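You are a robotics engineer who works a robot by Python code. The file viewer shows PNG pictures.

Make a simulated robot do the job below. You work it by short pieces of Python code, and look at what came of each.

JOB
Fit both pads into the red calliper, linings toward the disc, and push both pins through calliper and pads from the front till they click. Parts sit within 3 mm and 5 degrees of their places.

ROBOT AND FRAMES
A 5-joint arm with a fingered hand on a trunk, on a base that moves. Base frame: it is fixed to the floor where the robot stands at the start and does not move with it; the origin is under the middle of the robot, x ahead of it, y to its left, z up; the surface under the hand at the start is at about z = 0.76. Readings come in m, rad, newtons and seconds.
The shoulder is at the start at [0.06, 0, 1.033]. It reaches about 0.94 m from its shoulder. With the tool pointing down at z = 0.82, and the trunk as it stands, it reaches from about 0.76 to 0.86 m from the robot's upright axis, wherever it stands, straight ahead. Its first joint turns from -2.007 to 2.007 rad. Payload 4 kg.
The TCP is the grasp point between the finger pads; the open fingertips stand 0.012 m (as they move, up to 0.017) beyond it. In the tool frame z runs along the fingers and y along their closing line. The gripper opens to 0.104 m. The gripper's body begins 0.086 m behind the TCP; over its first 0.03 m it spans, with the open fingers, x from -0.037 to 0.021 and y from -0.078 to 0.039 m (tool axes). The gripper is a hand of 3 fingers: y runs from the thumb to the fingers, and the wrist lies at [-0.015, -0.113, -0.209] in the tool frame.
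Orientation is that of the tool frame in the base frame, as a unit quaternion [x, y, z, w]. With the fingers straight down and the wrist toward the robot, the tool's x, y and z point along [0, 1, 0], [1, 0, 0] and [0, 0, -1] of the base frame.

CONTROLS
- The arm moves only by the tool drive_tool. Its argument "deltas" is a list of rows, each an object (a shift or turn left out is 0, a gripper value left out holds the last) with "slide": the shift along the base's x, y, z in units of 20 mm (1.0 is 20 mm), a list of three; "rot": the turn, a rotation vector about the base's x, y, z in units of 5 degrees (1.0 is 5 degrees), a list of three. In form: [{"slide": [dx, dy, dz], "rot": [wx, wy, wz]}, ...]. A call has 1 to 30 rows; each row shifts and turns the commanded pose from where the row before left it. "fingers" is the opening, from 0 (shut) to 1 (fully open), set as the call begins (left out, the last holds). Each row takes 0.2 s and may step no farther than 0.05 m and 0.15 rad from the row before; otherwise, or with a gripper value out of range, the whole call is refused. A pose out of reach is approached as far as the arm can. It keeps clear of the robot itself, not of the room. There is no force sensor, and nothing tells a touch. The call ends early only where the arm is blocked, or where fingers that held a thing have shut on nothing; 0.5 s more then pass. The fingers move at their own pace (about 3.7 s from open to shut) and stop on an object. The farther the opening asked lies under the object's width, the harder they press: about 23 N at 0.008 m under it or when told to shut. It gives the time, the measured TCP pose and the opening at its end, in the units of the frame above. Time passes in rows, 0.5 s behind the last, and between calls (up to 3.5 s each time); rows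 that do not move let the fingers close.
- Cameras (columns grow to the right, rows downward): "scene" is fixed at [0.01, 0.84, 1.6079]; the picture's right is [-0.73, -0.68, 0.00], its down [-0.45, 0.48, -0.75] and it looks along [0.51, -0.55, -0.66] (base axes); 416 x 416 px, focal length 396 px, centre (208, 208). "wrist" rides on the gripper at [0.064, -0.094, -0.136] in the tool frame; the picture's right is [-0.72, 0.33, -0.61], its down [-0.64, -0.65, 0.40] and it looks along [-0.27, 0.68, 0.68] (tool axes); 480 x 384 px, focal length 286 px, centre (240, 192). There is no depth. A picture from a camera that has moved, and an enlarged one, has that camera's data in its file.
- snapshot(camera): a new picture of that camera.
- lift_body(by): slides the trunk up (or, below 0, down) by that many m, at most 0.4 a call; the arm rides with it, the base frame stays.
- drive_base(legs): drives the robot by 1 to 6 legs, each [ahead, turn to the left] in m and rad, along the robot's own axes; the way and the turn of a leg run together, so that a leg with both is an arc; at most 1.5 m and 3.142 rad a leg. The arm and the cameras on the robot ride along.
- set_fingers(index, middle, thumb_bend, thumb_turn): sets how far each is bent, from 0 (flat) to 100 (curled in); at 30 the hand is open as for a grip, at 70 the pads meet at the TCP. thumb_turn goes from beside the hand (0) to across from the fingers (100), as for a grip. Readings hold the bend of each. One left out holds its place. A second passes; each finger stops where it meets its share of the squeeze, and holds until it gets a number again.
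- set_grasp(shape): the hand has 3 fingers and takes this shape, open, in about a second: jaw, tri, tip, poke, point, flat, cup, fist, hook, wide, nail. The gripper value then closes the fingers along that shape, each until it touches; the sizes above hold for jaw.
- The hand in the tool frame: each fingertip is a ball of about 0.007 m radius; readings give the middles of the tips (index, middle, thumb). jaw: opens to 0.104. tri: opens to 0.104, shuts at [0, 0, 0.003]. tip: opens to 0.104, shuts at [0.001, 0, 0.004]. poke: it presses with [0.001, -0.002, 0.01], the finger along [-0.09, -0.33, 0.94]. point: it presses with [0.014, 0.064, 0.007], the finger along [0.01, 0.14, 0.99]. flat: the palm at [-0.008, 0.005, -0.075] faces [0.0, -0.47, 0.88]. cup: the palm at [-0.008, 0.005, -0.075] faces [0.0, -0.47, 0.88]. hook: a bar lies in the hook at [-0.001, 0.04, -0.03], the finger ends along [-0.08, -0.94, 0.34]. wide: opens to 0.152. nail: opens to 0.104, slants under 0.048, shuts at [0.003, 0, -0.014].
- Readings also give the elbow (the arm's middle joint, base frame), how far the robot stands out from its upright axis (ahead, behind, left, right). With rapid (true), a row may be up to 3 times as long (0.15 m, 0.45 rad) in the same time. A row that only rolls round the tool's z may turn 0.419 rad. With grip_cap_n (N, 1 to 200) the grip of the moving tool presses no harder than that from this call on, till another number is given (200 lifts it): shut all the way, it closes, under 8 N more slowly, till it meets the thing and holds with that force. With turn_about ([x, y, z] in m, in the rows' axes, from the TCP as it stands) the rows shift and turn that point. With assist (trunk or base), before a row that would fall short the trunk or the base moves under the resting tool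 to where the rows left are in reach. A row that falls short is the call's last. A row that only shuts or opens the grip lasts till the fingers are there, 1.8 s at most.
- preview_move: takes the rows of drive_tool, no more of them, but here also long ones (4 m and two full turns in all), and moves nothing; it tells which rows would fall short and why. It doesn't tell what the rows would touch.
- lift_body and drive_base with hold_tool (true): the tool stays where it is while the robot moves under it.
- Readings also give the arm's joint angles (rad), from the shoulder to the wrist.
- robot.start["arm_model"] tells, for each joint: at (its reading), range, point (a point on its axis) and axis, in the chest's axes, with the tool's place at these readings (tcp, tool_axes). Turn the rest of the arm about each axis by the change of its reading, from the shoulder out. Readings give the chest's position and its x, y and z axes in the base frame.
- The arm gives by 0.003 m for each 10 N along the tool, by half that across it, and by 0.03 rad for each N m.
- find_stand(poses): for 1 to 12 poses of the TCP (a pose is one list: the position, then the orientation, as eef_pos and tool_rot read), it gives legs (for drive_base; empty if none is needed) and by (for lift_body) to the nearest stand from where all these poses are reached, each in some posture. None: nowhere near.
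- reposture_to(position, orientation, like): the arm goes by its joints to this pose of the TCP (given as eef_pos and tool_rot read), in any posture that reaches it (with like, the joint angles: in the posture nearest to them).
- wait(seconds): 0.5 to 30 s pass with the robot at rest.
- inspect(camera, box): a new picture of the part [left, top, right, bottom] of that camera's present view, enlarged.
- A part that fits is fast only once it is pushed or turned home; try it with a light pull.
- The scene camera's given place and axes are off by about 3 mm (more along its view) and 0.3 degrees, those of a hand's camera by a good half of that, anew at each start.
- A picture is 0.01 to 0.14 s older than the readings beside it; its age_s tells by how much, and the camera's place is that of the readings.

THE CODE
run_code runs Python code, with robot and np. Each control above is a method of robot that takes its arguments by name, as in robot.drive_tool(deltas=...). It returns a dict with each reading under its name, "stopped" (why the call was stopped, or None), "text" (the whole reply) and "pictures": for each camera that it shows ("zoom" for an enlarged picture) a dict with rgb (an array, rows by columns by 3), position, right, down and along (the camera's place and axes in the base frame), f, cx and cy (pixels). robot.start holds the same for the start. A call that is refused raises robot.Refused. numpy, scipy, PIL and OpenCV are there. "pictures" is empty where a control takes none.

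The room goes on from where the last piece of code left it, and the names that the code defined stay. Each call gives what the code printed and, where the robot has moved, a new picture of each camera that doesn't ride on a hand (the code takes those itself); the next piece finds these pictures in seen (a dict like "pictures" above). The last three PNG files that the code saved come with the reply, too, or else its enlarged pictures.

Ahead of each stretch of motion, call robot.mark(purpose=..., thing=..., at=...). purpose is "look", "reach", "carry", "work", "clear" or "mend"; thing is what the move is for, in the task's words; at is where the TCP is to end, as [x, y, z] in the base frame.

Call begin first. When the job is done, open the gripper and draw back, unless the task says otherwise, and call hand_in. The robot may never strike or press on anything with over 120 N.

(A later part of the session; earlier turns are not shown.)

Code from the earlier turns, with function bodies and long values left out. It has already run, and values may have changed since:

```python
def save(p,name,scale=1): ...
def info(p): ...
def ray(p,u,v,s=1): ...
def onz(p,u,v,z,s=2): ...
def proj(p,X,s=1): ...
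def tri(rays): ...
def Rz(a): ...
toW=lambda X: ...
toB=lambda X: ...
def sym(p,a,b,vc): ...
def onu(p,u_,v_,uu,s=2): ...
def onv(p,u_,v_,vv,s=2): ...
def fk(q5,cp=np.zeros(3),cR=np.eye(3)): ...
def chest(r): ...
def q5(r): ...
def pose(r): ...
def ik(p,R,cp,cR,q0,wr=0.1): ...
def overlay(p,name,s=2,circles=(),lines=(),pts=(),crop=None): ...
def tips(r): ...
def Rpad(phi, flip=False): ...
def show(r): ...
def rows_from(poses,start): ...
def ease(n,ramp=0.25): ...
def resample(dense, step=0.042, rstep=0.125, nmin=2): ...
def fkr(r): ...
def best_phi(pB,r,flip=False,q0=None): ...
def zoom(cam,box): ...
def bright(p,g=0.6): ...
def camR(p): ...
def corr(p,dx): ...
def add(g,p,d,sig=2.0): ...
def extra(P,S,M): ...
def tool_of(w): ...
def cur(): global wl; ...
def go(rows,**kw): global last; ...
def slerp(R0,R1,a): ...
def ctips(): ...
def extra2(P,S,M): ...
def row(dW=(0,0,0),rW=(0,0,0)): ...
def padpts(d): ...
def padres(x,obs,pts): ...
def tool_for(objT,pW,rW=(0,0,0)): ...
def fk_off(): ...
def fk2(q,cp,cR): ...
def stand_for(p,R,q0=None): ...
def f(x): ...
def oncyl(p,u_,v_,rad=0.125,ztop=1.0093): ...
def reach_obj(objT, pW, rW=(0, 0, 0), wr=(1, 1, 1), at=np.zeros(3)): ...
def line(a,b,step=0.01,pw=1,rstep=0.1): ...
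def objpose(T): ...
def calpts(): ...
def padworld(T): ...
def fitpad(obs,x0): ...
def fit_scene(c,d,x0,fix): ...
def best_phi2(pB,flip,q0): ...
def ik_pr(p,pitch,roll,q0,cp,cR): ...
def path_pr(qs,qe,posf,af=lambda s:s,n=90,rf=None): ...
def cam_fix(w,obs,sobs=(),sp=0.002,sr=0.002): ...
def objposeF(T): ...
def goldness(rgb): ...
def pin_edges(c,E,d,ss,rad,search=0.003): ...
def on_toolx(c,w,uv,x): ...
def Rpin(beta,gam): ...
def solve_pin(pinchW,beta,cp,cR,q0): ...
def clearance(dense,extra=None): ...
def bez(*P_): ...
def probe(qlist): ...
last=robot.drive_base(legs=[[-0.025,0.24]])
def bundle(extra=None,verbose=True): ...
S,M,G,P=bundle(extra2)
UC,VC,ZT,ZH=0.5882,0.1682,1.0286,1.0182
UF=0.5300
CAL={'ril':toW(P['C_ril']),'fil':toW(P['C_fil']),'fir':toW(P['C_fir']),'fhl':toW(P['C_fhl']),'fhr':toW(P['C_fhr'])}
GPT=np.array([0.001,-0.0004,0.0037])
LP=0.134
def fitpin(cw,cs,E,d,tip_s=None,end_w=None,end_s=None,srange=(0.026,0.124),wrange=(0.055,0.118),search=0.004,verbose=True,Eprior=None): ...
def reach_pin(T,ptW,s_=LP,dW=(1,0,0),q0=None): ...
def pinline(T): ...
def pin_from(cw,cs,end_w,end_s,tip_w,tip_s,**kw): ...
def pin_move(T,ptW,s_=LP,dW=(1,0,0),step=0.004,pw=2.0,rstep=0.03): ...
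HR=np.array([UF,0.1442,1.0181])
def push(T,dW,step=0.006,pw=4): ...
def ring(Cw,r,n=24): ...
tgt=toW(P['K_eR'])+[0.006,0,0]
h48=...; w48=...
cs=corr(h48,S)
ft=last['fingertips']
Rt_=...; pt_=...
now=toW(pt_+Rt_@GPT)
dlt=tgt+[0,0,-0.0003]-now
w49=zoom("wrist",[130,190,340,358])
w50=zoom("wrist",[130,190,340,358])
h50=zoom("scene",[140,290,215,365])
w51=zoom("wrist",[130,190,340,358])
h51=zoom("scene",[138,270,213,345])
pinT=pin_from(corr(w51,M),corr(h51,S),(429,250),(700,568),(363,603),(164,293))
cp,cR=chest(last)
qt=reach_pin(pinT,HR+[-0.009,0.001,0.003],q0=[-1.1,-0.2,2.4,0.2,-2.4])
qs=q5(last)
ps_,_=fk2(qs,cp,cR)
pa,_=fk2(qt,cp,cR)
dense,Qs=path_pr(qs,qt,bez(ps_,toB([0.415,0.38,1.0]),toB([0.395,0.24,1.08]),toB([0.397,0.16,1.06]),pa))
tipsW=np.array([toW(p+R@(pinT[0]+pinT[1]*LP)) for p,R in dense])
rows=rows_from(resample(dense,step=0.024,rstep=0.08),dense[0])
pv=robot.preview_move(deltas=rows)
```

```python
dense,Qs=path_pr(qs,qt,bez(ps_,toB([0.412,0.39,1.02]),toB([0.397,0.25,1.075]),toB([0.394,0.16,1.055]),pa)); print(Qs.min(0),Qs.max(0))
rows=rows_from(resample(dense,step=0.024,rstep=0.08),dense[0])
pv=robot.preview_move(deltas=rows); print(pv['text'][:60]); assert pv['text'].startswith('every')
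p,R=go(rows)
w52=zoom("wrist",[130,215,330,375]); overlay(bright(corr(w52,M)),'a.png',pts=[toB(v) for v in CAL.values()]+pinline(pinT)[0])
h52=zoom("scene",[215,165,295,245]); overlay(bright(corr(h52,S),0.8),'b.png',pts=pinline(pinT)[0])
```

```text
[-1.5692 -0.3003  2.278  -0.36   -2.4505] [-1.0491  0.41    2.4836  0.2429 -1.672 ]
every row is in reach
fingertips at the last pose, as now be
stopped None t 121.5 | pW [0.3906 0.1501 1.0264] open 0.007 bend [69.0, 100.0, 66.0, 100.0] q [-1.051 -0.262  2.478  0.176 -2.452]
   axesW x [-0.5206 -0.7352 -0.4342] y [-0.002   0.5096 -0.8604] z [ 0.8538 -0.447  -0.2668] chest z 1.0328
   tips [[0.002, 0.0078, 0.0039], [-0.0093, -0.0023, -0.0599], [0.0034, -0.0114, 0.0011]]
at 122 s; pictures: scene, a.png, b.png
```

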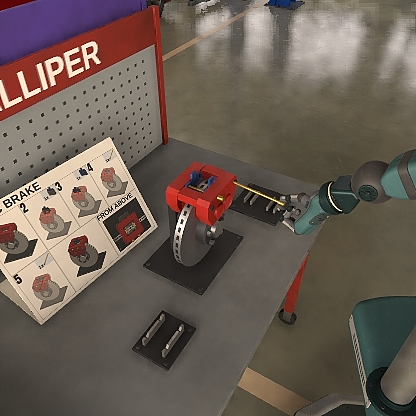

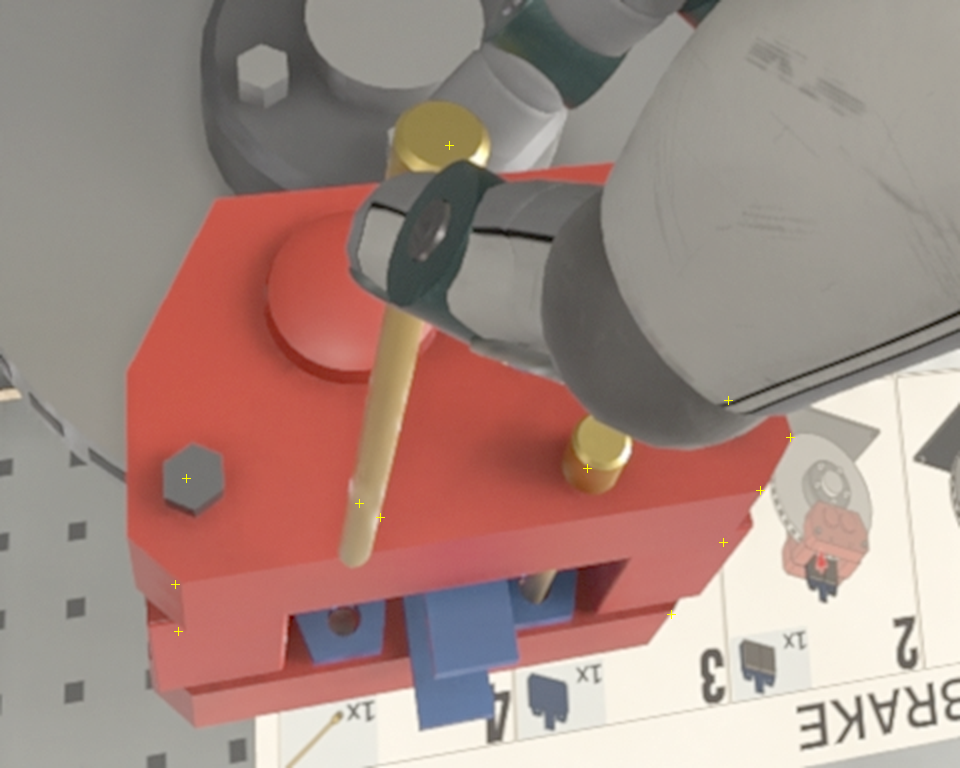

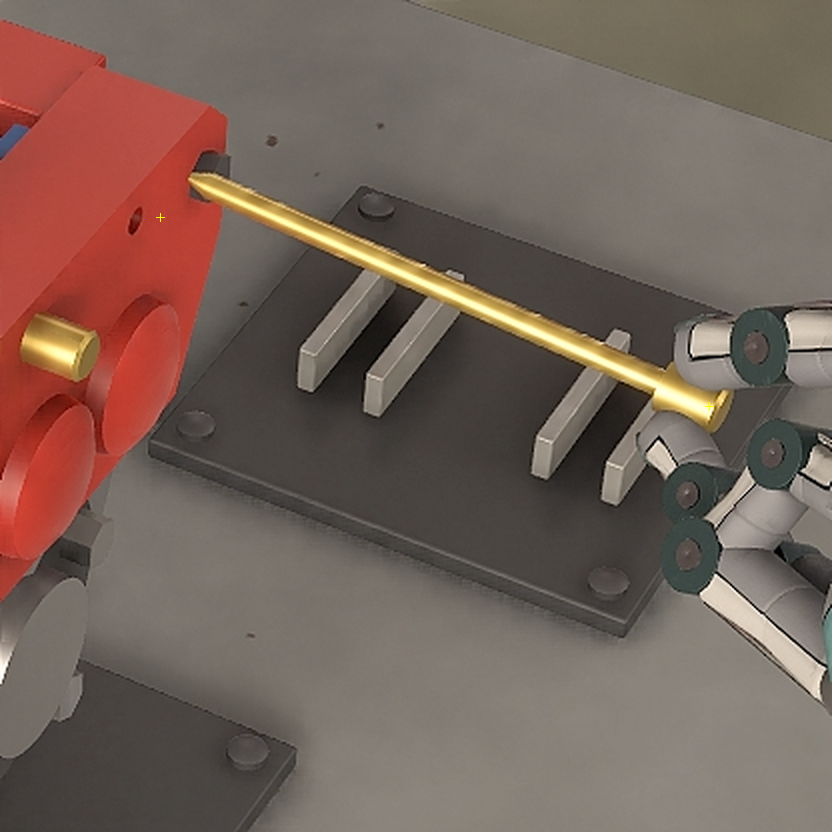

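```python
CAL['fcr']=np.array([UF,2*VC-CAL['fcl'][1],CAL['fcl'][2]])
cw,pt_,Rt_=cam_fix(w52,[(toB(CAL['boltr']),(193,477)),(toB(CAL['ftr']),(180,584)),(toB(CAL['fcl']),(793,435)),(toB(CAL['fcr']),(127,537))],sp=0.001,sr=0.001)
pinT=pin_from(cw,corr(h52,S),(441,136),(720,410),(355,559),(189,180)); print(pinT)
rows=pin_move(pinT,HR+[-0.004,0,0])
p,R=go(rows)
w53=zoom("wrist",[130,215,330,375]); overlay(bright(corr(w53,M)),'a.png')
h53=zoom("scene",[215,165,295,245]); overlay(bright(corr(h53,S),0.8),'b.png')
h53b=zoom("scene",[218,174,244,200]); overlay(bright(corr(h53b,S),0.8),'c.png',lines=[[toB(HR),toB(HR-[0.04,0,0])]])
```

```text
cam fix [-0.0008  0.0001 -0.0005 -0.0001 -0.0002  0.0002] rms 0.4046914764286163 tool [0.3905 0.1491 1.0267] read [0.3906 0.1501 1.0264]
  tri [0.3862 0.1446 1.0235] 0.00058 [0.5186 0.1403 1.0319] 0.00029 0.1327278124106613
pin end [0.3858 0.1451 1.0235] tip [0.5194 0.14   1.0321] yaw,pitch [-2.16    3.6904] n 9 14 rms 1.02
(array([ 0.0074, -0.    , -0.0011]), array([-0.5194, -0.0765,  0.8511]))
  to q [-1.0485 -0.2193  2.4298  0.244  -2.5041]
stopped None t 122.7 | pW [0.3974 0.1517 1.0201] open 0.0057 bend [69.0, 100.0, 67.0, 100.0] q [-1.051 -0.218  2.431  0.241 -2.501]
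   axesW x [-0.5208 -0.7643 -0.3804] y [-0.0755  0.4851 -0.8712] z [ 0.8504 -0.425  -0.3103] chest z 1.0327
   tips [[0.002, 0.0078, 0.0039], [-0.0093, -0.0023, -0.0599], [0.001, -0.0117, 0.0037]]
at 123 s; pictures: scene, a.png, b.png, c.png
```

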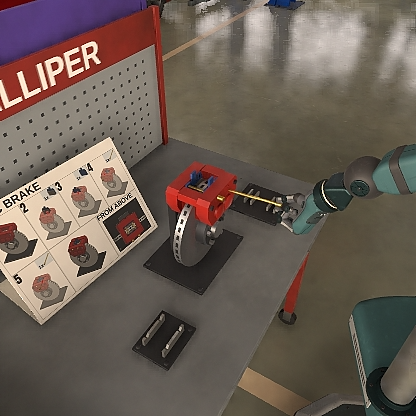

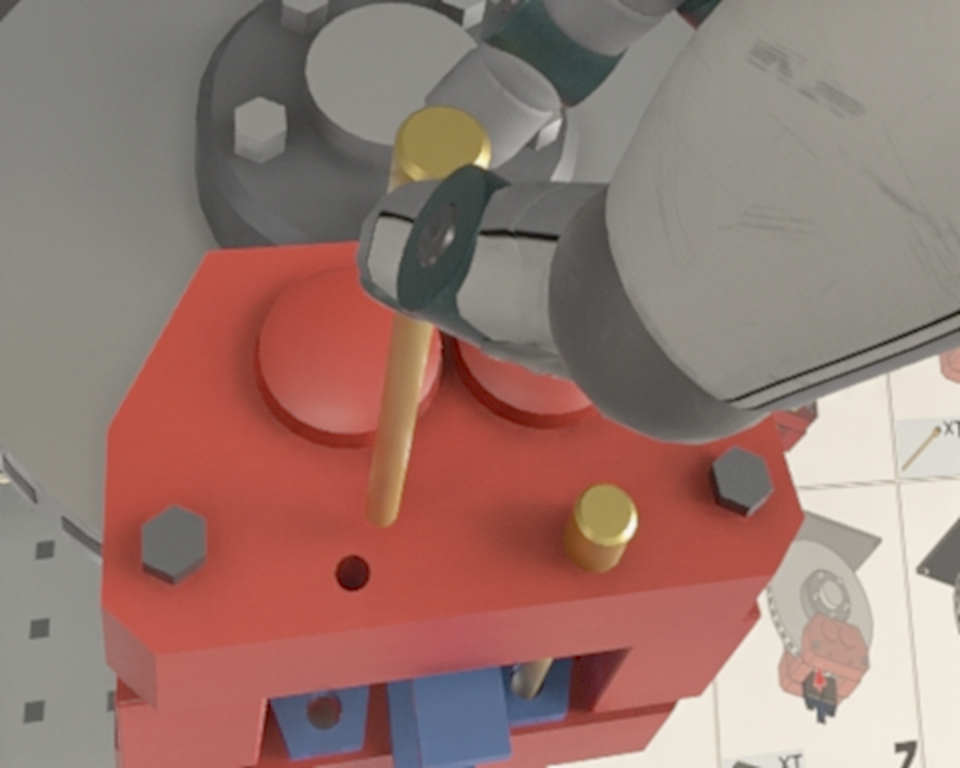

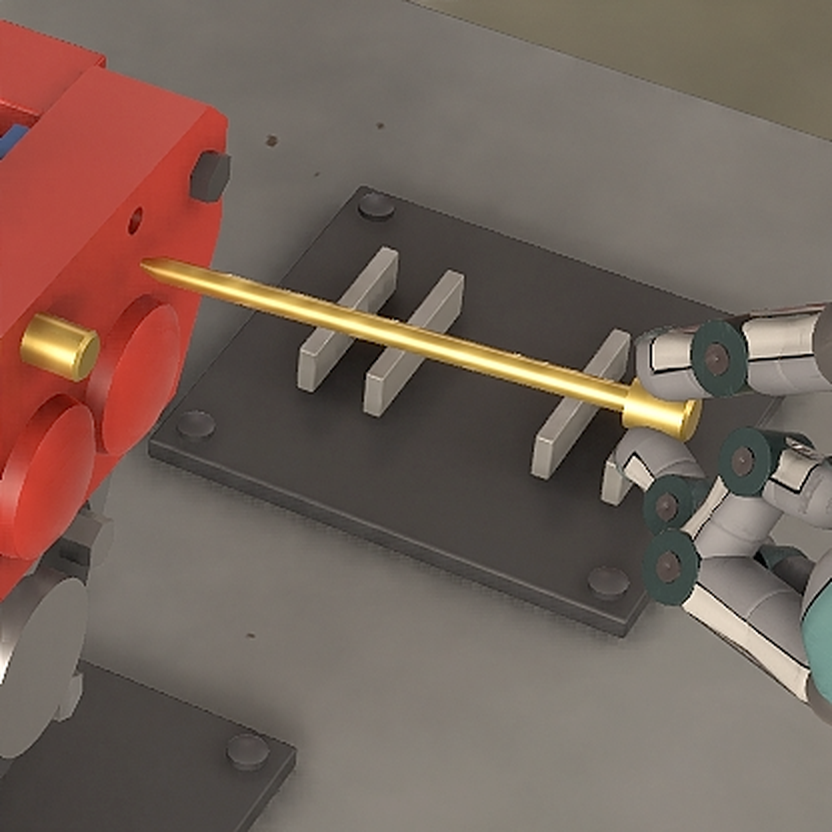

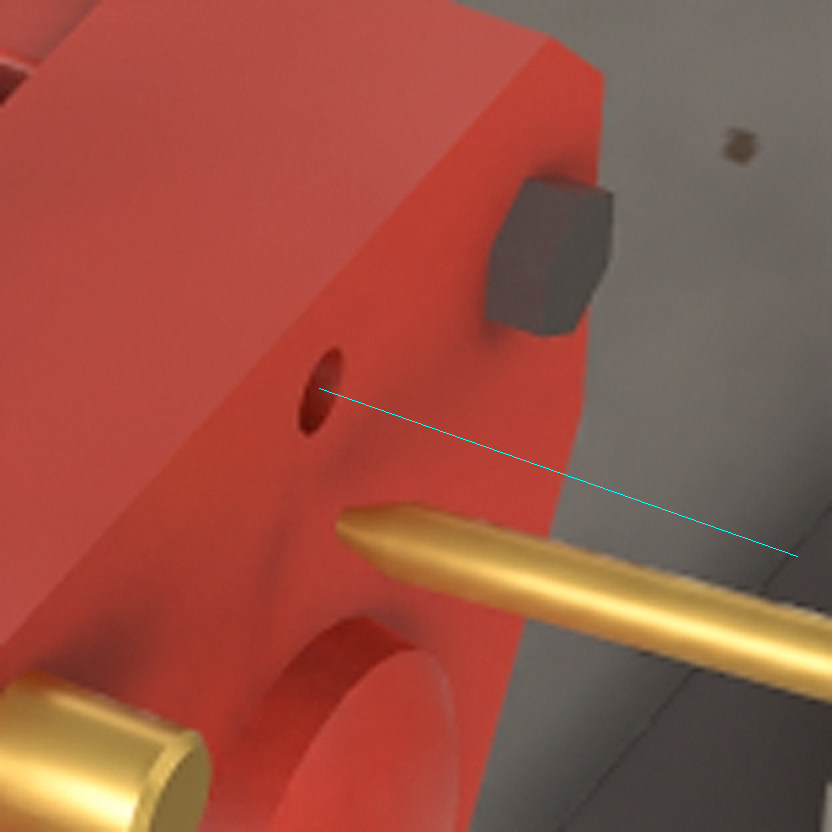

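```python
cw,pt_,Rt_=cam_fix(w53,[(toB(CAL['boltr']),(174,541)),(toB(CAL['fhr']),(353,573)),(toB(CAL['boltl']),(741,478)),(toB(CAL['fcl']),(804,517)),(toB(CAL['fcr']),(103,607))],sp=0.001,sr=0.001)
pinT=pin_from(cw,corr(h53,S),(443,142),(692,419),(382,518),(141,264)); print(pinT)
rows=pin_move(pinT,HR+[-0.003,0,0],pw=1,rstep=0.014); print(len(rows))
p,R=go(rows)
w54=zoom("wrist",[130,215,330,375]); overlay(bright(corr(w54,M)),'a.png')
h54=zoom("scene",[215,165,295,245]); overlay(bright(corr(h54,S),0.8),'b.png')
h54b=zoom("scene",[218,174,244,200]); overlay(bright(corr(h54b,S),0.8),'c.png',lines=[[toB(HR),toB(HR-[0.04,0,0])]])
```

```text
cam fix [-0.0025 -0.0007 -0.0013  0.     -0.0007  0.0003] rms 0.9312950707094326 tool [0.3964 0.1488 1.02  ] read [0.3974 0.1517 1.0201]
  tri [0.3922 0.1443 1.018 ] 0.00059 [0.525  0.15   1.0106] 0.00039 0.13312582613035231
pin end [0.3917 0.1451 1.0187] tip [0.5254 0.1501 1.0111] yaw,pitch [ 2.1269 -3.2315] n 8 14 rms 1.1
(array([ 0.0085, -0.0016, -0.0016]), array([-0.5265, -0.0083,  0.8502]))
  to q [-1.0506 -0.222   2.461   0.1615 -2.4514]
7
stopped None t 124.6 | pW [0.3997 0.148  1.0186] open 0.0058 bend [69.0, 100.0, 66.0, 100.0] q [-1.047 -0.216  2.459  0.159 -2.457]
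   axesW x [-0.5266 -0.7361 -0.4252] y [-0.0128  0.507  -0.8618] z [ 0.85   -0.4484 -0.2765] chest z 1.0327
   tips [[0.002, 0.0078, 0.0039], [-0.0093, -0.0023, -0.0599], [0.0017, -0.0116, 0.0023]]
at 125 s; pictures: scene, a.png, b.png, c.png
```

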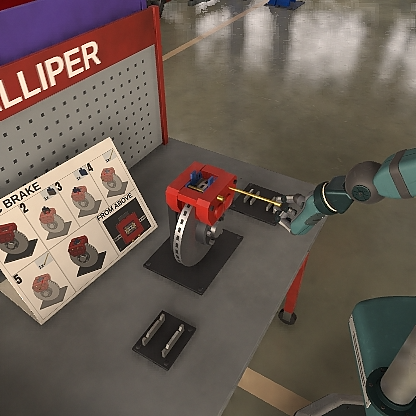

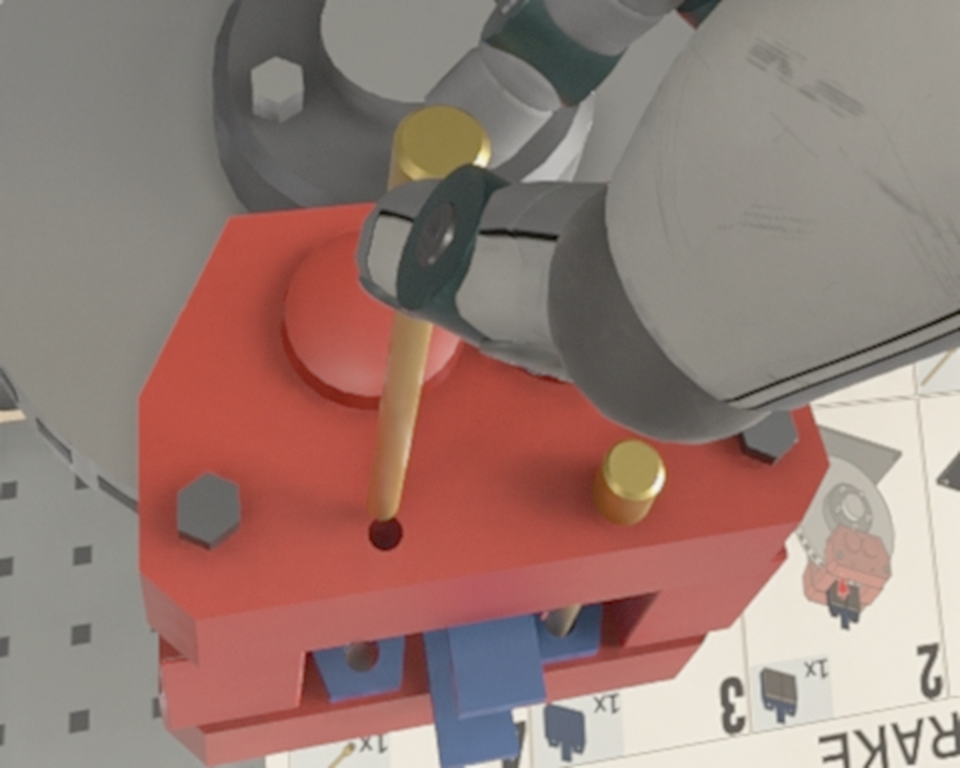

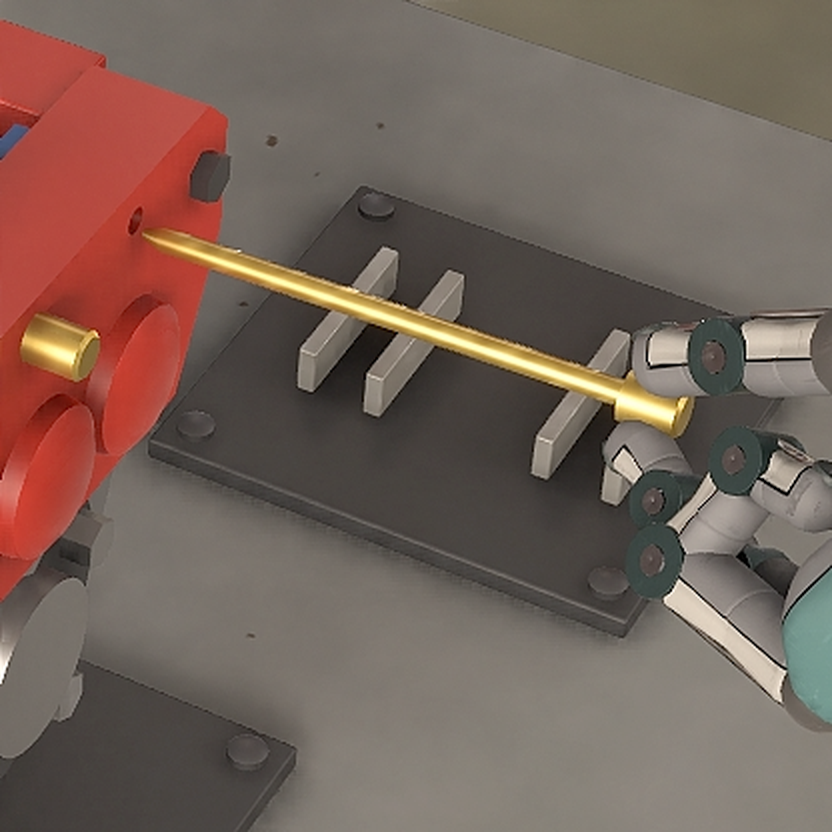

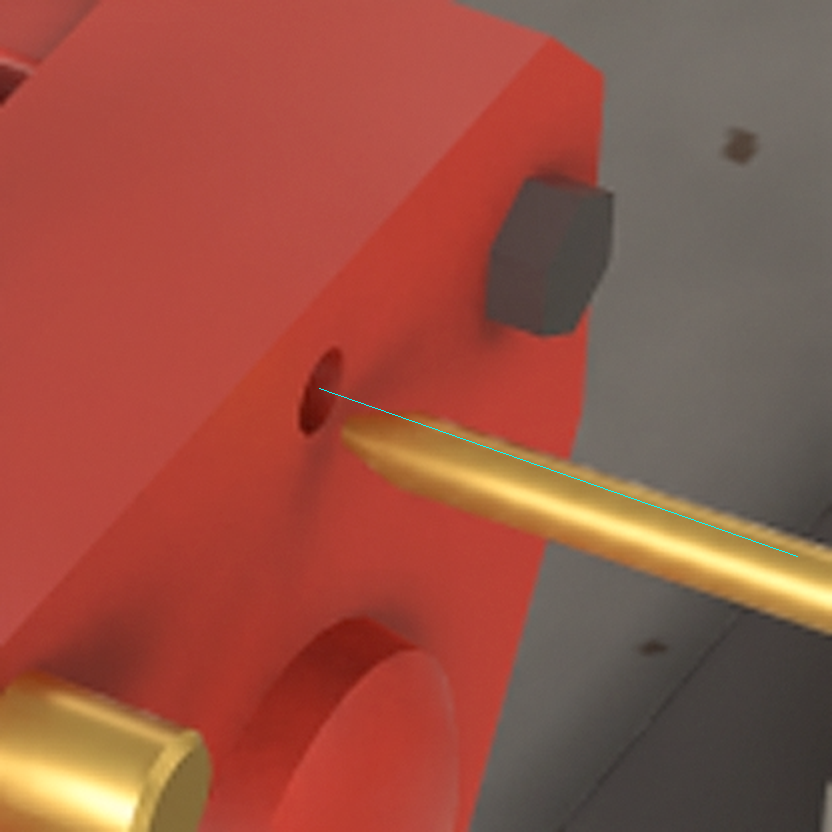

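```python
cw,pt_,Rt_=cam_fix(w54,[(toB(CAL['boltr']),(209,509)),(toB(CAL['fhr']),(386,533)),(toB(CAL['fcl']),(830,464)),(toB(CAL['fcr']),(140,573))],sp=0.001,sr=0.001)
pinT=pin_from(cw,corr(h54,S),(442,142),(684,416),(385,512),(143,234))
p,R=tool_of(wl); tipW=toW(p+R@(pinT[0]+pinT[1]*LP)); dl=HR-tipW+[0,0,0.0003]; print(dl)
assert abs(dl[1])<0.004 and abs(dl[2])<0.005
p,R=go([row((0,dl[1]*0.5,dl[2]*0.5)),row((0.0005,dl[1]*0.5,dl[2]*0.5)),row((0.0015,0,0)),row((0.002,0,0)),row((dl[0],0,0))])
w55=zoom("wrist",[130,215,330,375]); overlay(bright(corr(w55,M)),'a.png')
h55=zoom("scene",[215,165,295,245]); overlay(bright(corr(h55,S),0.8),'b.png',lines=[[toB(HR),toB(HR-[0.14,0,0])]])
h55b=zoom("scene",[218,174,244,200]); overlay(bright(corr(h55b,S),0.8),'c.png')
```

```text
cam fix [-0.0012 -0.0002 -0.0009 -0.0001 -0.0003  0.0002] rms 0.593083695657408 tool [0.3991 0.1465 1.0188] read [0.3997 0.148  1.0186]
  tri [0.3948 0.1422 1.0164] 0.00075 [0.5278 0.1443 1.0148] 4e-05 0.13302438246301168
pin end [0.3943 0.142  1.0161] tip [0.5283 0.1445 1.0153] yaw,pitch [ 1.083  -0.3136] n 9 14 rms 1.11
[ 0.0017 -0.0003  0.0031]
stopped None t 126.0 | pW [0.4051 0.148  1.023 ] open 0.0058 bend [69.0, 100.0, 66.0, 100.0] q [-1.049 -0.208  2.44   0.171 -2.456]
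   axesW x [-0.5283 -0.7341 -0.4266] y [-0.0109  0.5082 -0.8611] z [ 0.849  -0.4503 -0.2765] chest z 1.0327
   tips [[0.002, 0.0078, 0.0039], [-0.0093, -0.0023, -0.0599], [0.0017, -0.0116, 0.0023]]
at 126 s; pictures: scene, a.png, b.png, c.png
```

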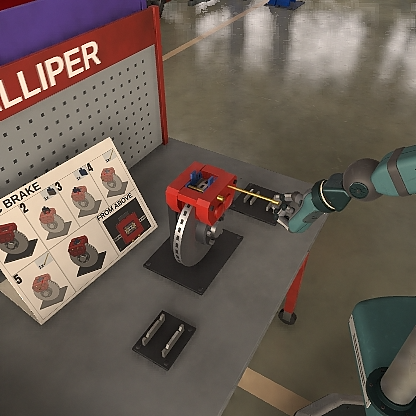

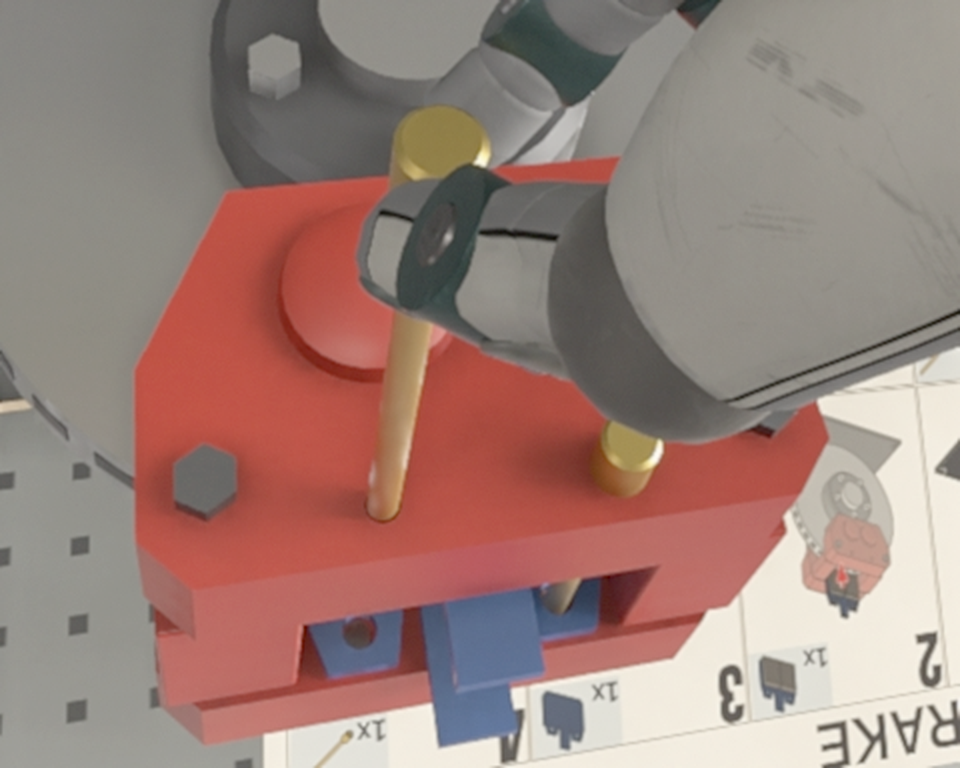

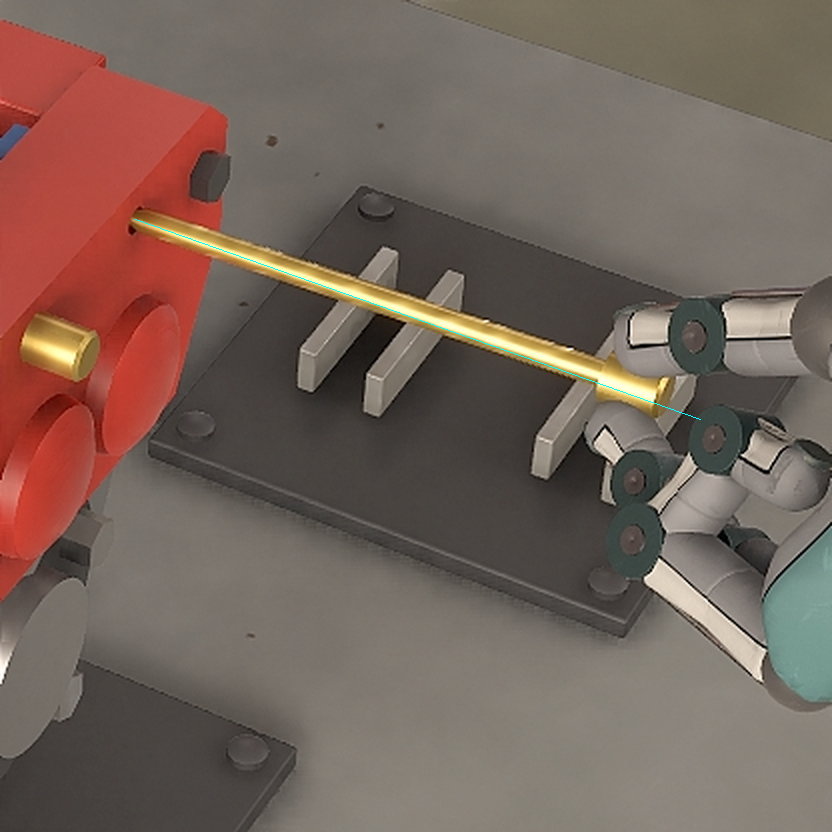

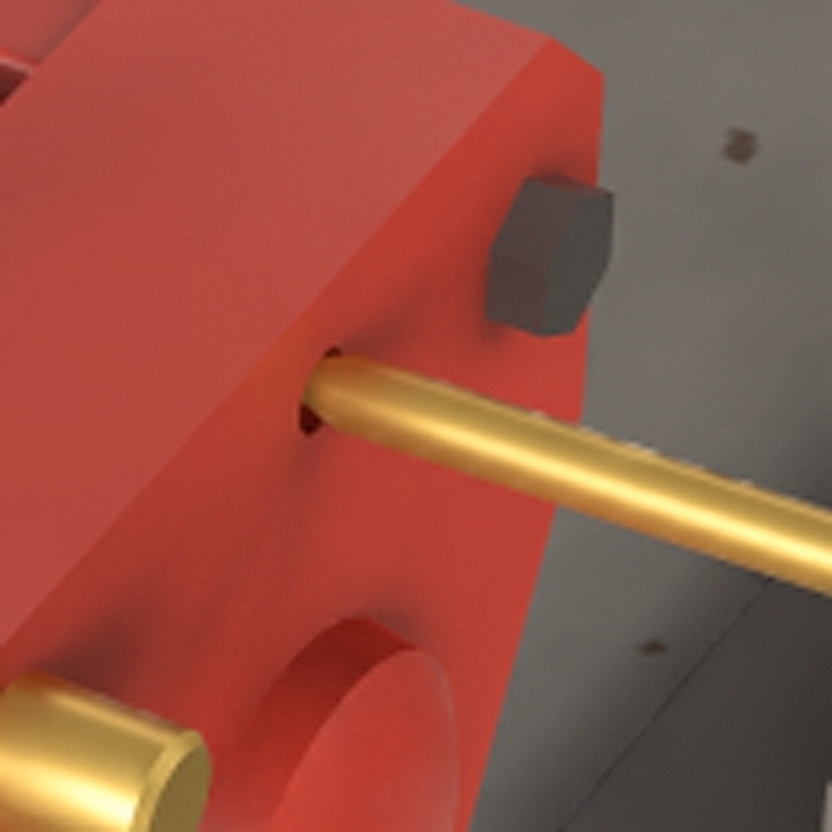

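```python
robot.mark(purpose="work",thing="second pin",at=toB([0.5085,0.1475,1.019]).tolist())
p,R=go(push(pinT,(0.068,0.0015,-0.0007),step=0.007,pw=5))
w56=zoom("wrist",[130,215,330,375]); overlay(bright(corr(w56,M)),'a.png',pts=pinline(pinT)[0])
h56=zoom("scene",[188,155,268,235]); overlay(bright(corr(h56,S),0.8),'b.png',lines=[[toB(HR+[0.085,0,0]),toB(HR-[0.07,0,0])]],pts=[toB(HR-[x,0,0]) for x in np.arange(0,0.071,0.01)]); print(last['chest position'])
```

```text
to q [-1.0629 -0.0089  2.2406  0.1724 -2.4372]
stopped None t 128.7 | pW [0.4634 0.1506 1.0233] open 0.006 bend [68.0, 100.0, 66.0, 100.0] q [-1.063 -0.023  2.253  0.18  -2.435]
   axesW x [-0.5305 -0.7282 -0.434 ] y [-0.015   0.5199 -0.8541] z [ 0.8476 -0.4466 -0.2867] chest z 1.0317
   tips [[0.002, 0.0078, 0.0039], [-0.0093, -0.0023, -0.0599], [0.0047, -0.01, 0.002]]
[-0.1196, 0.2502, 1.0317]
at 129 s; pictures: scene, a.png, b.png
```

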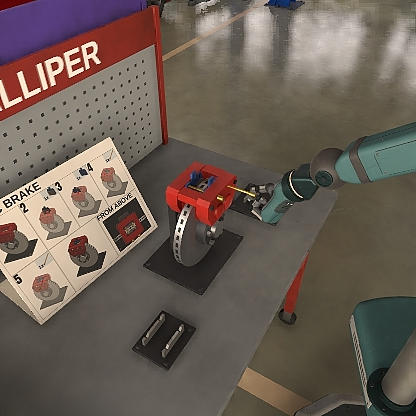

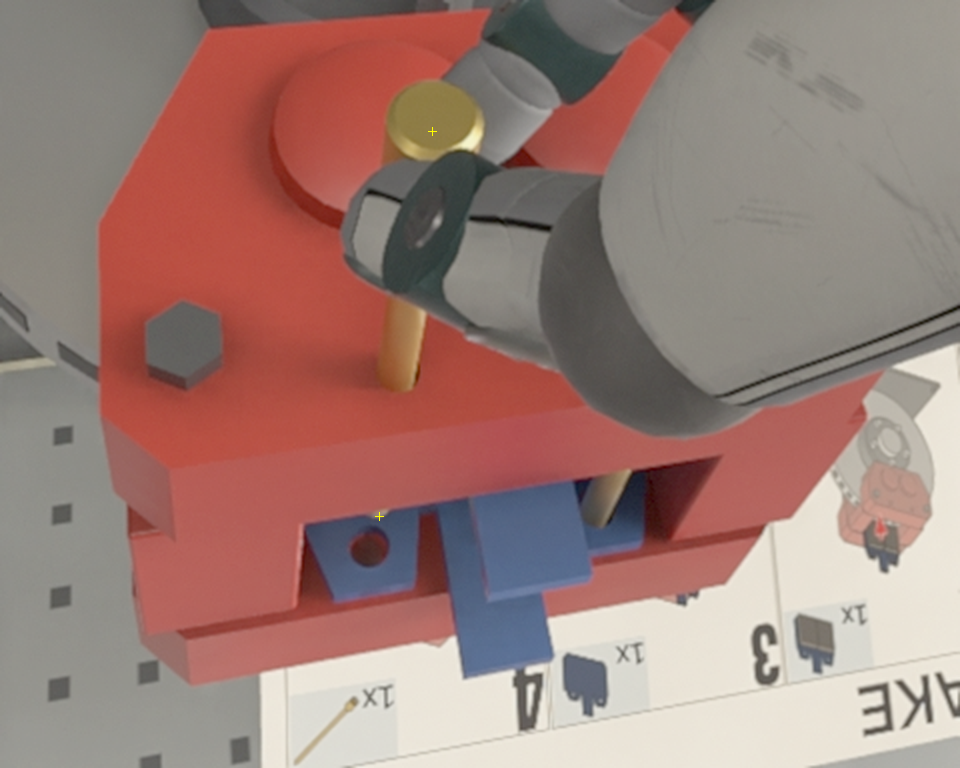

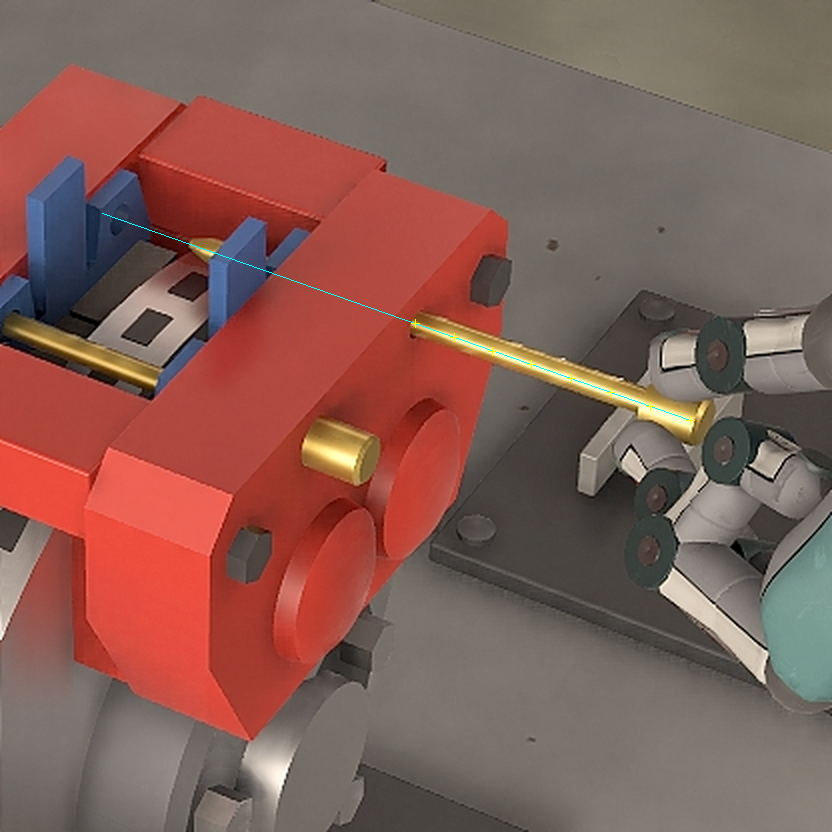

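```python
cw,pt_,Rt_=cam_fix(w56,[(toB(CAL['boltr']),(184,339)),(toB(CAL['ftr']),(170,469)),(toB(CAL['fcr']),(100,413))],sp=0.001,sr=0.001)
T56=pin_from(cw,corr(h56,S),(435,117),(705,423),(380,508),(190,245),srange=(0.02,0.068),wrange=None)
p,R=go([row((0.001,0,-0.0008)),row((0.003,0,-0.0008)),row((0.004,0,0)),row((0.002,0,0))])
w57=zoom("wrist",[130,215,330,375]); overlay(bright(corr(w57,M)),'a.png',pts=pinline(pinT)[0])
h57=zoom("scene",[188,155,268,235]); overlay(bright(corr(h57,S),0.8),'b.png',lines=[[toB(HR+[0.085,0,0]),toB(HR-[0.07,0,0])]],pts=[toB(HR-[x,0,0]) for x in np.arange(0,0.071,0.01)]); print(last['chest position'])
```

```text
cam fix [-0.0017 -0.0002 -0.0004  0.     -0.0004  0.0001] rms 0.601214384011528 tool [0.4632 0.1487 1.023 ] read [0.4634 0.1506 1.0233]
  tri [0.4569 0.1434 1.0185] 0.00027 [0.5901 0.145  1.0183] 0.00024 0.13320218313726642
pin end [0.4571 0.1434 1.0185] tip [0.5911 0.1433 1.0172] yaw,pitch [-0.0538 -0.5407] n 0 14 rms 0.34
stopped None t 130.0 | pW [0.4765 0.1496 1.0202] open 0.006 bend [69.0, 100.0, 66.0, 100.0] q [-1.063  0.01   2.224  0.175 -2.435]
   axesW x [-0.5293 -0.7287 -0.4346] y [-0.015   0.5202 -0.8539] z [ 0.8483 -0.4455 -0.2863] chest z 1.0317
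   tips [[0.0014, 0.0083, 0.0034], [-0.0093, -0.0023, -0.0599], [0.0039, -0.0108, 0.0015]]
[-0.1193, 0.2501, 1.0317]
at 130 s; pictures: scene, a.png, b.png
```

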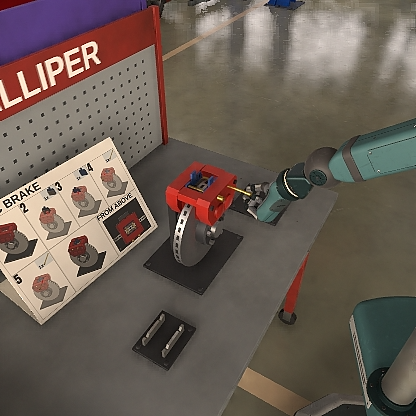

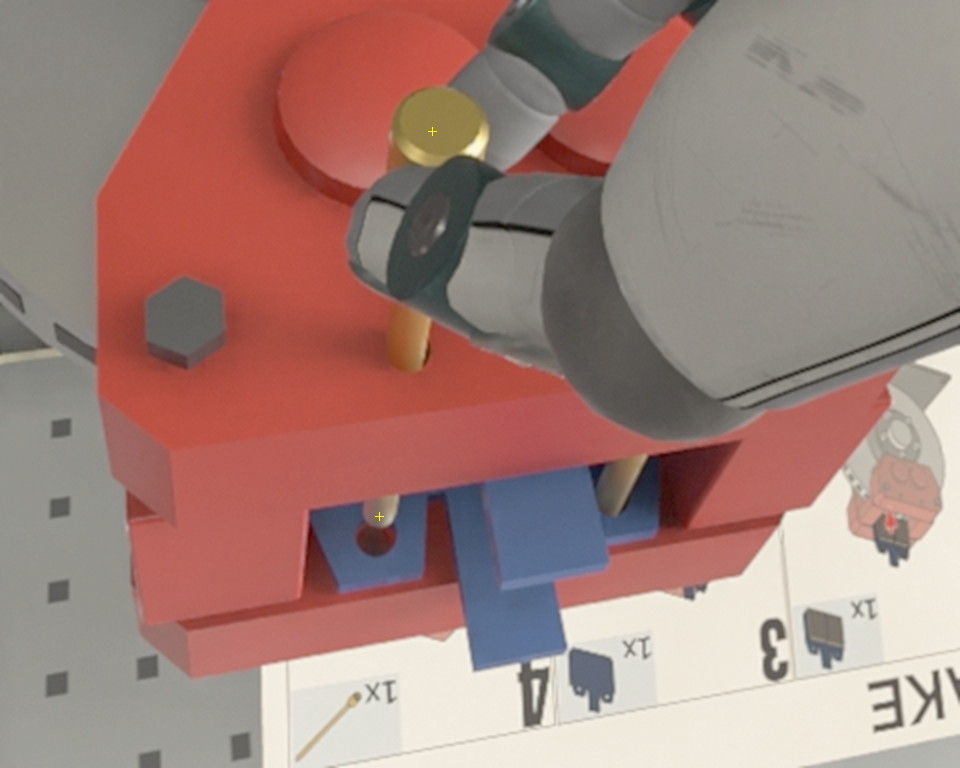

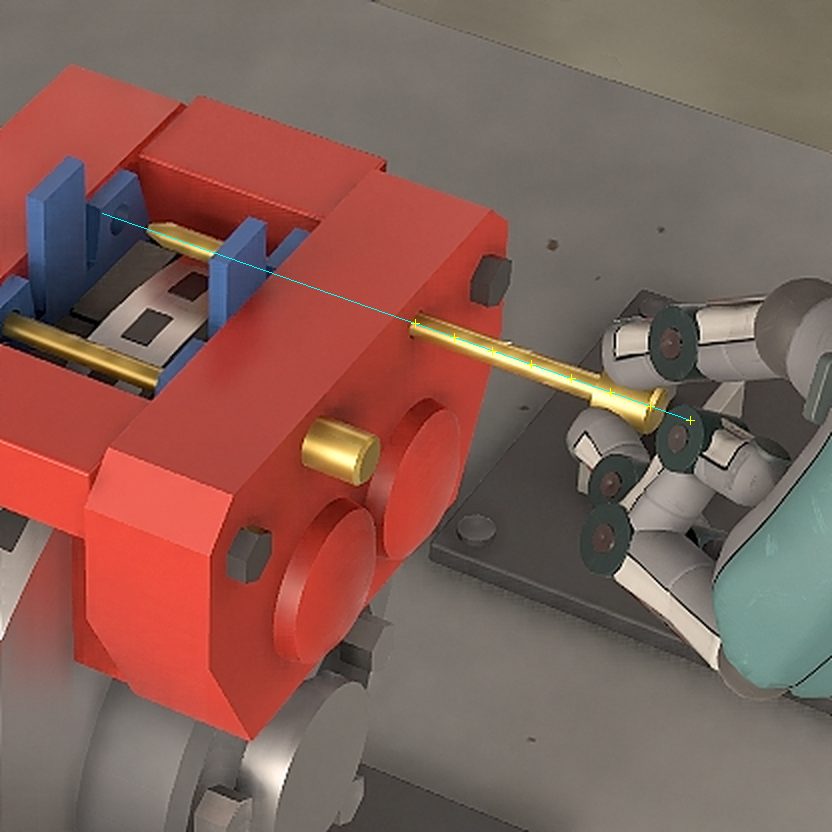

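```python
pinT=T56
p,R=go(push(pinT,(0.020,0.0003,0.0),step=0.005))
h58=zoom("scene",[188,155,268,235]); overlay(bright(corr(h58,S),0.8),'a.png',pts=[toB(HR-[x,0,0]) for x in np.arange(0,0.071,0.01)]); print(last['chest position'])
if toW(p)[0]>0.4765+0.0165:
    p,R=go(push(pinT,(0.019,0.0,0.0),step=0.005)); print(last['chest position'])
w59=zoom("wrist",[130,200,330,360]); overlay(bright(corr(w59,M)),'c.png')
h59=zoom("scene",[188,155,268,235]); overlay(bright(corr(h59,S),0.8),'b.png',pts=[toB(HR-[x,0,0]) for x in np.arange(0,0.071,0.01)])
```

```text
to q [-1.066   0.064   2.1607  0.1844 -2.4309]
stopped None t 131.4 | pW [0.4974 0.1503 1.0212] open 0.0065 bend [69.0, 100.0, 66.0, 100.0] q [-1.066  0.065  2.157  0.185 -2.433]
   axesW x [-0.5281 -0.7287 -0.4359] y [-0.0159  0.5217 -0.853 ] z [ 0.849  -0.4436 -0.2871] chest z 1.0323
   tips [[0.0014, 0.0083, 0.0034], [-0.0093, -0.0023, -0.0599], [0.0033, -0.0111, 0.0012]]
[-0.1171, 0.2514, 1.0323]
  to q [-1.0682  0.1155  2.0951  0.1966 -2.4301]
stopped None t 132.6 | pW [0.5163 0.1501 1.0195] open 0.0065 bend [69.0, 100.0, 66.0, 100.0] q [-1.068  0.12   2.093  0.194 -2.431]
   axesW x [-0.527  -0.7296 -0.4359] y [-0.015   0.5207 -0.8536] z [ 0.8498 -0.4433 -0.2853] chest z 1.0324
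   tips [[0.0019, 0.0085, 0.0032], [-0.0093, -0.0023, -0.0599], [-0.0011, -0.0111, 0.0021]]
[-0.1171, 0.2515, 1.0324]
at 133 s; pictures: scene, a.png, c.png, b.png
```

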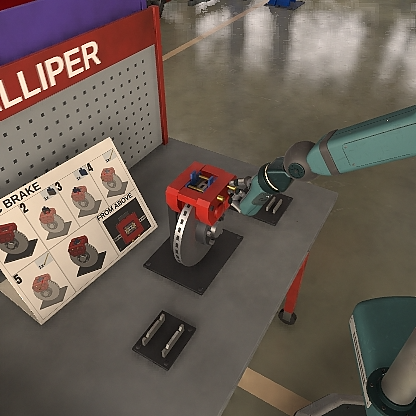

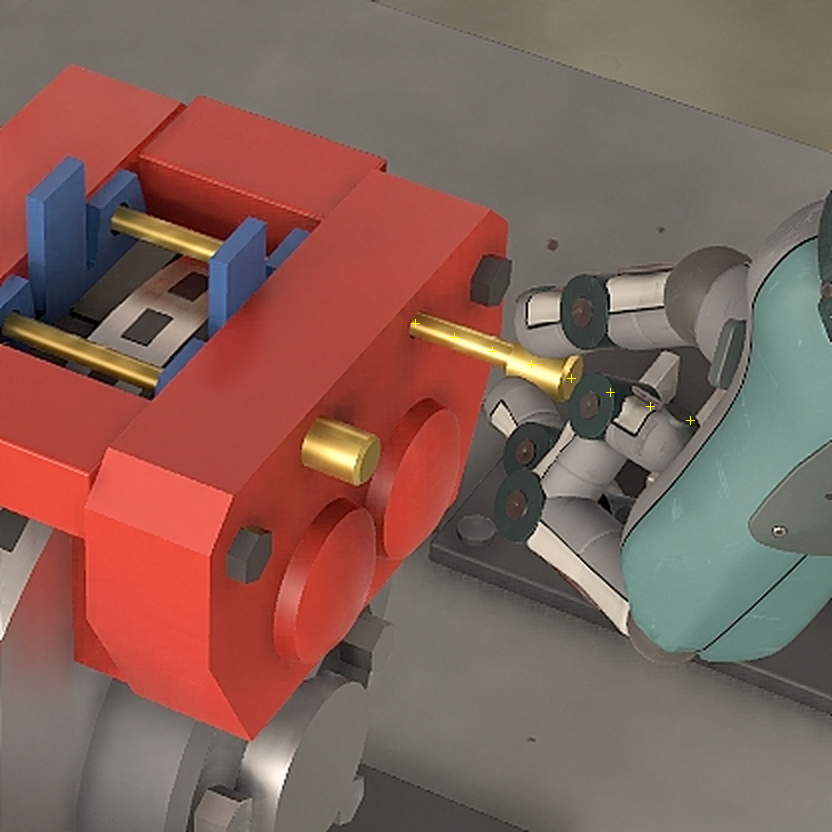

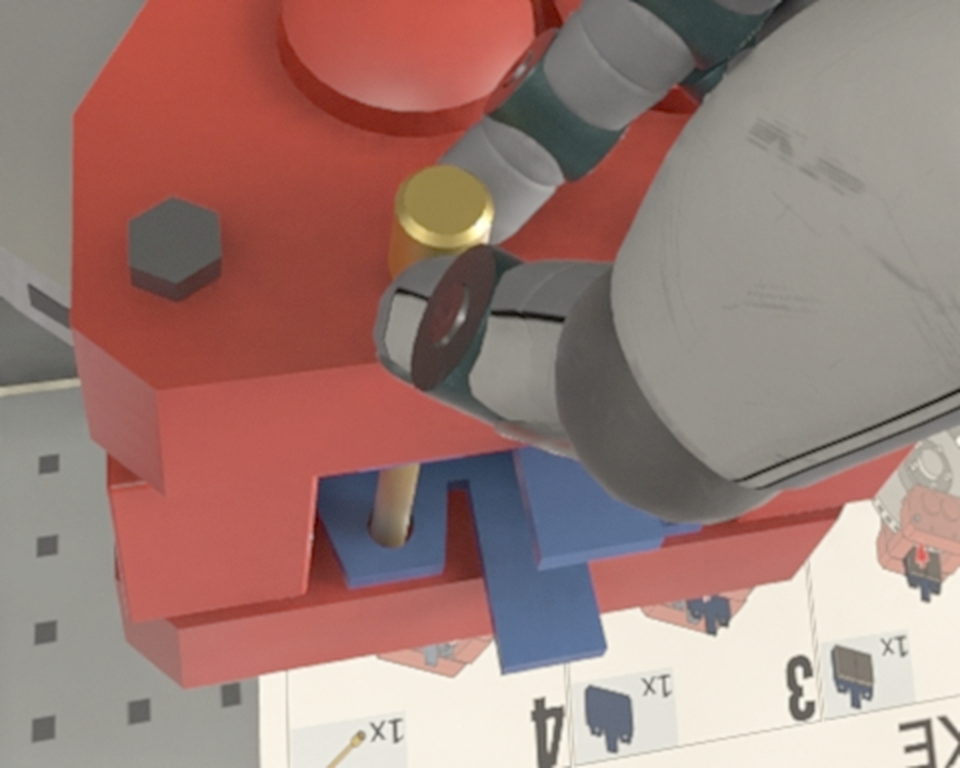

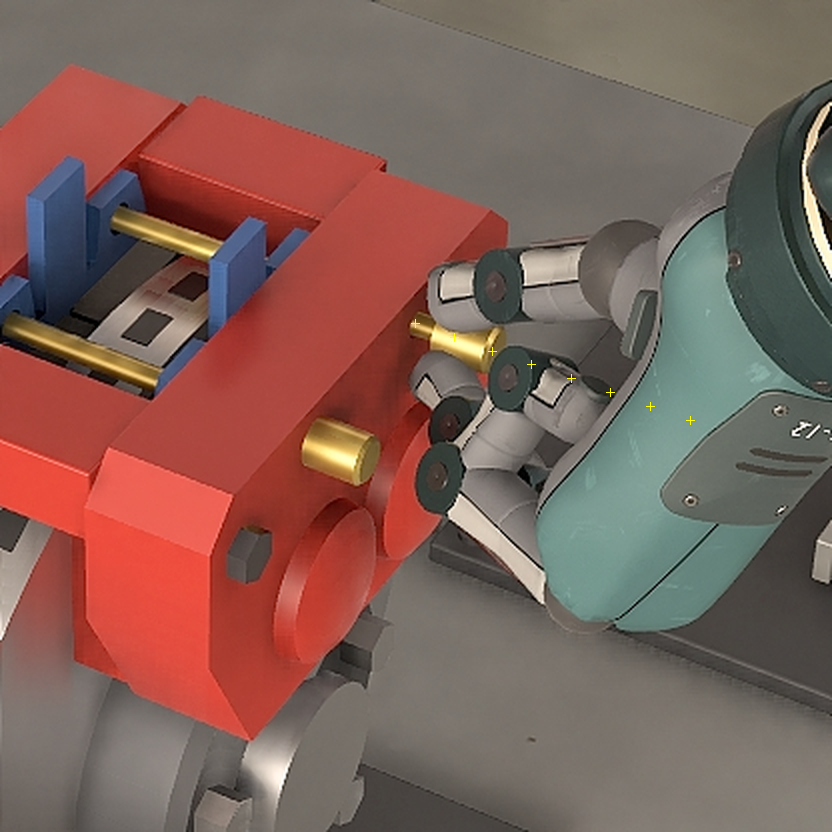

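```python
p,R=go([row((-0.002,0,0)),row((-0.002,0,0)),row((-0.003,-0.0004,0)),row((-0.007,-0.001,-0.0004)),row((-0.007,-0.001,-0.0004)),row((-0.003,-0.0003,-0.0002))],fingers=0.16)
if toW(p)[0]>0.4995: p,R=go([row((0.498-toW(p)[0],0,0))])
p,R=go([row()]*2,fingers=0.0,grip_cap_n=20); print(last['chest position'])
w60=zoom("wrist",[130,200,330,360]); overlay(bright(corr(w60,M)),'a.png',circles=ctips(),pts=[toB(HR-[0.021,0,0]),toB(CAL['boltr'])])
h60=zoom("scene",[212,170,256,214]); overlay(bright(corr(h60,S),0.8),'b.png',lines=[[toB(HR),toB(HR-[0.04,0,0])]],circles=ctips())
```

```text
stopped None t 135.0 | pW [0.4971 0.1488 1.0206] open 0.0181 bend [63.0, 93.0, 63.0, 100.0] q [-1.063  0.058  2.166  0.178 -2.436]
   axesW x [-0.5265 -0.7293 -0.4369] y [-0.011   0.5197 -0.8543] z [ 0.8501 -0.445  -0.2817] chest z 1.0333
   tips [[-0.0002, 0.0149, 0.0042], [-0.0086, -0.0033, -0.047], [0.0003, -0.0145, 0.0019]]
stopped None t 136.5 | pW [0.4972 0.1488 1.0205] open 0.0001 bend [70.0, 95.0, 70.0, 100.0] q [-1.063  0.059  2.166  0.178 -2.436]
   axesW x [-0.5267 -0.7293 -0.4366] y [-0.0114  0.5196 -0.8543] z [ 0.85  -0.445 -0.282] chest z 1.0333
   tips [[0.0019, 0.0023, 0.0038], [-0.0096, -0.0039, -0.05], [-0.0007, -0.0077, 0.0031]]
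[-0.1167, 0.2509, 1.0333]
at 137 s; pictures: scene, a.png, b.png
```

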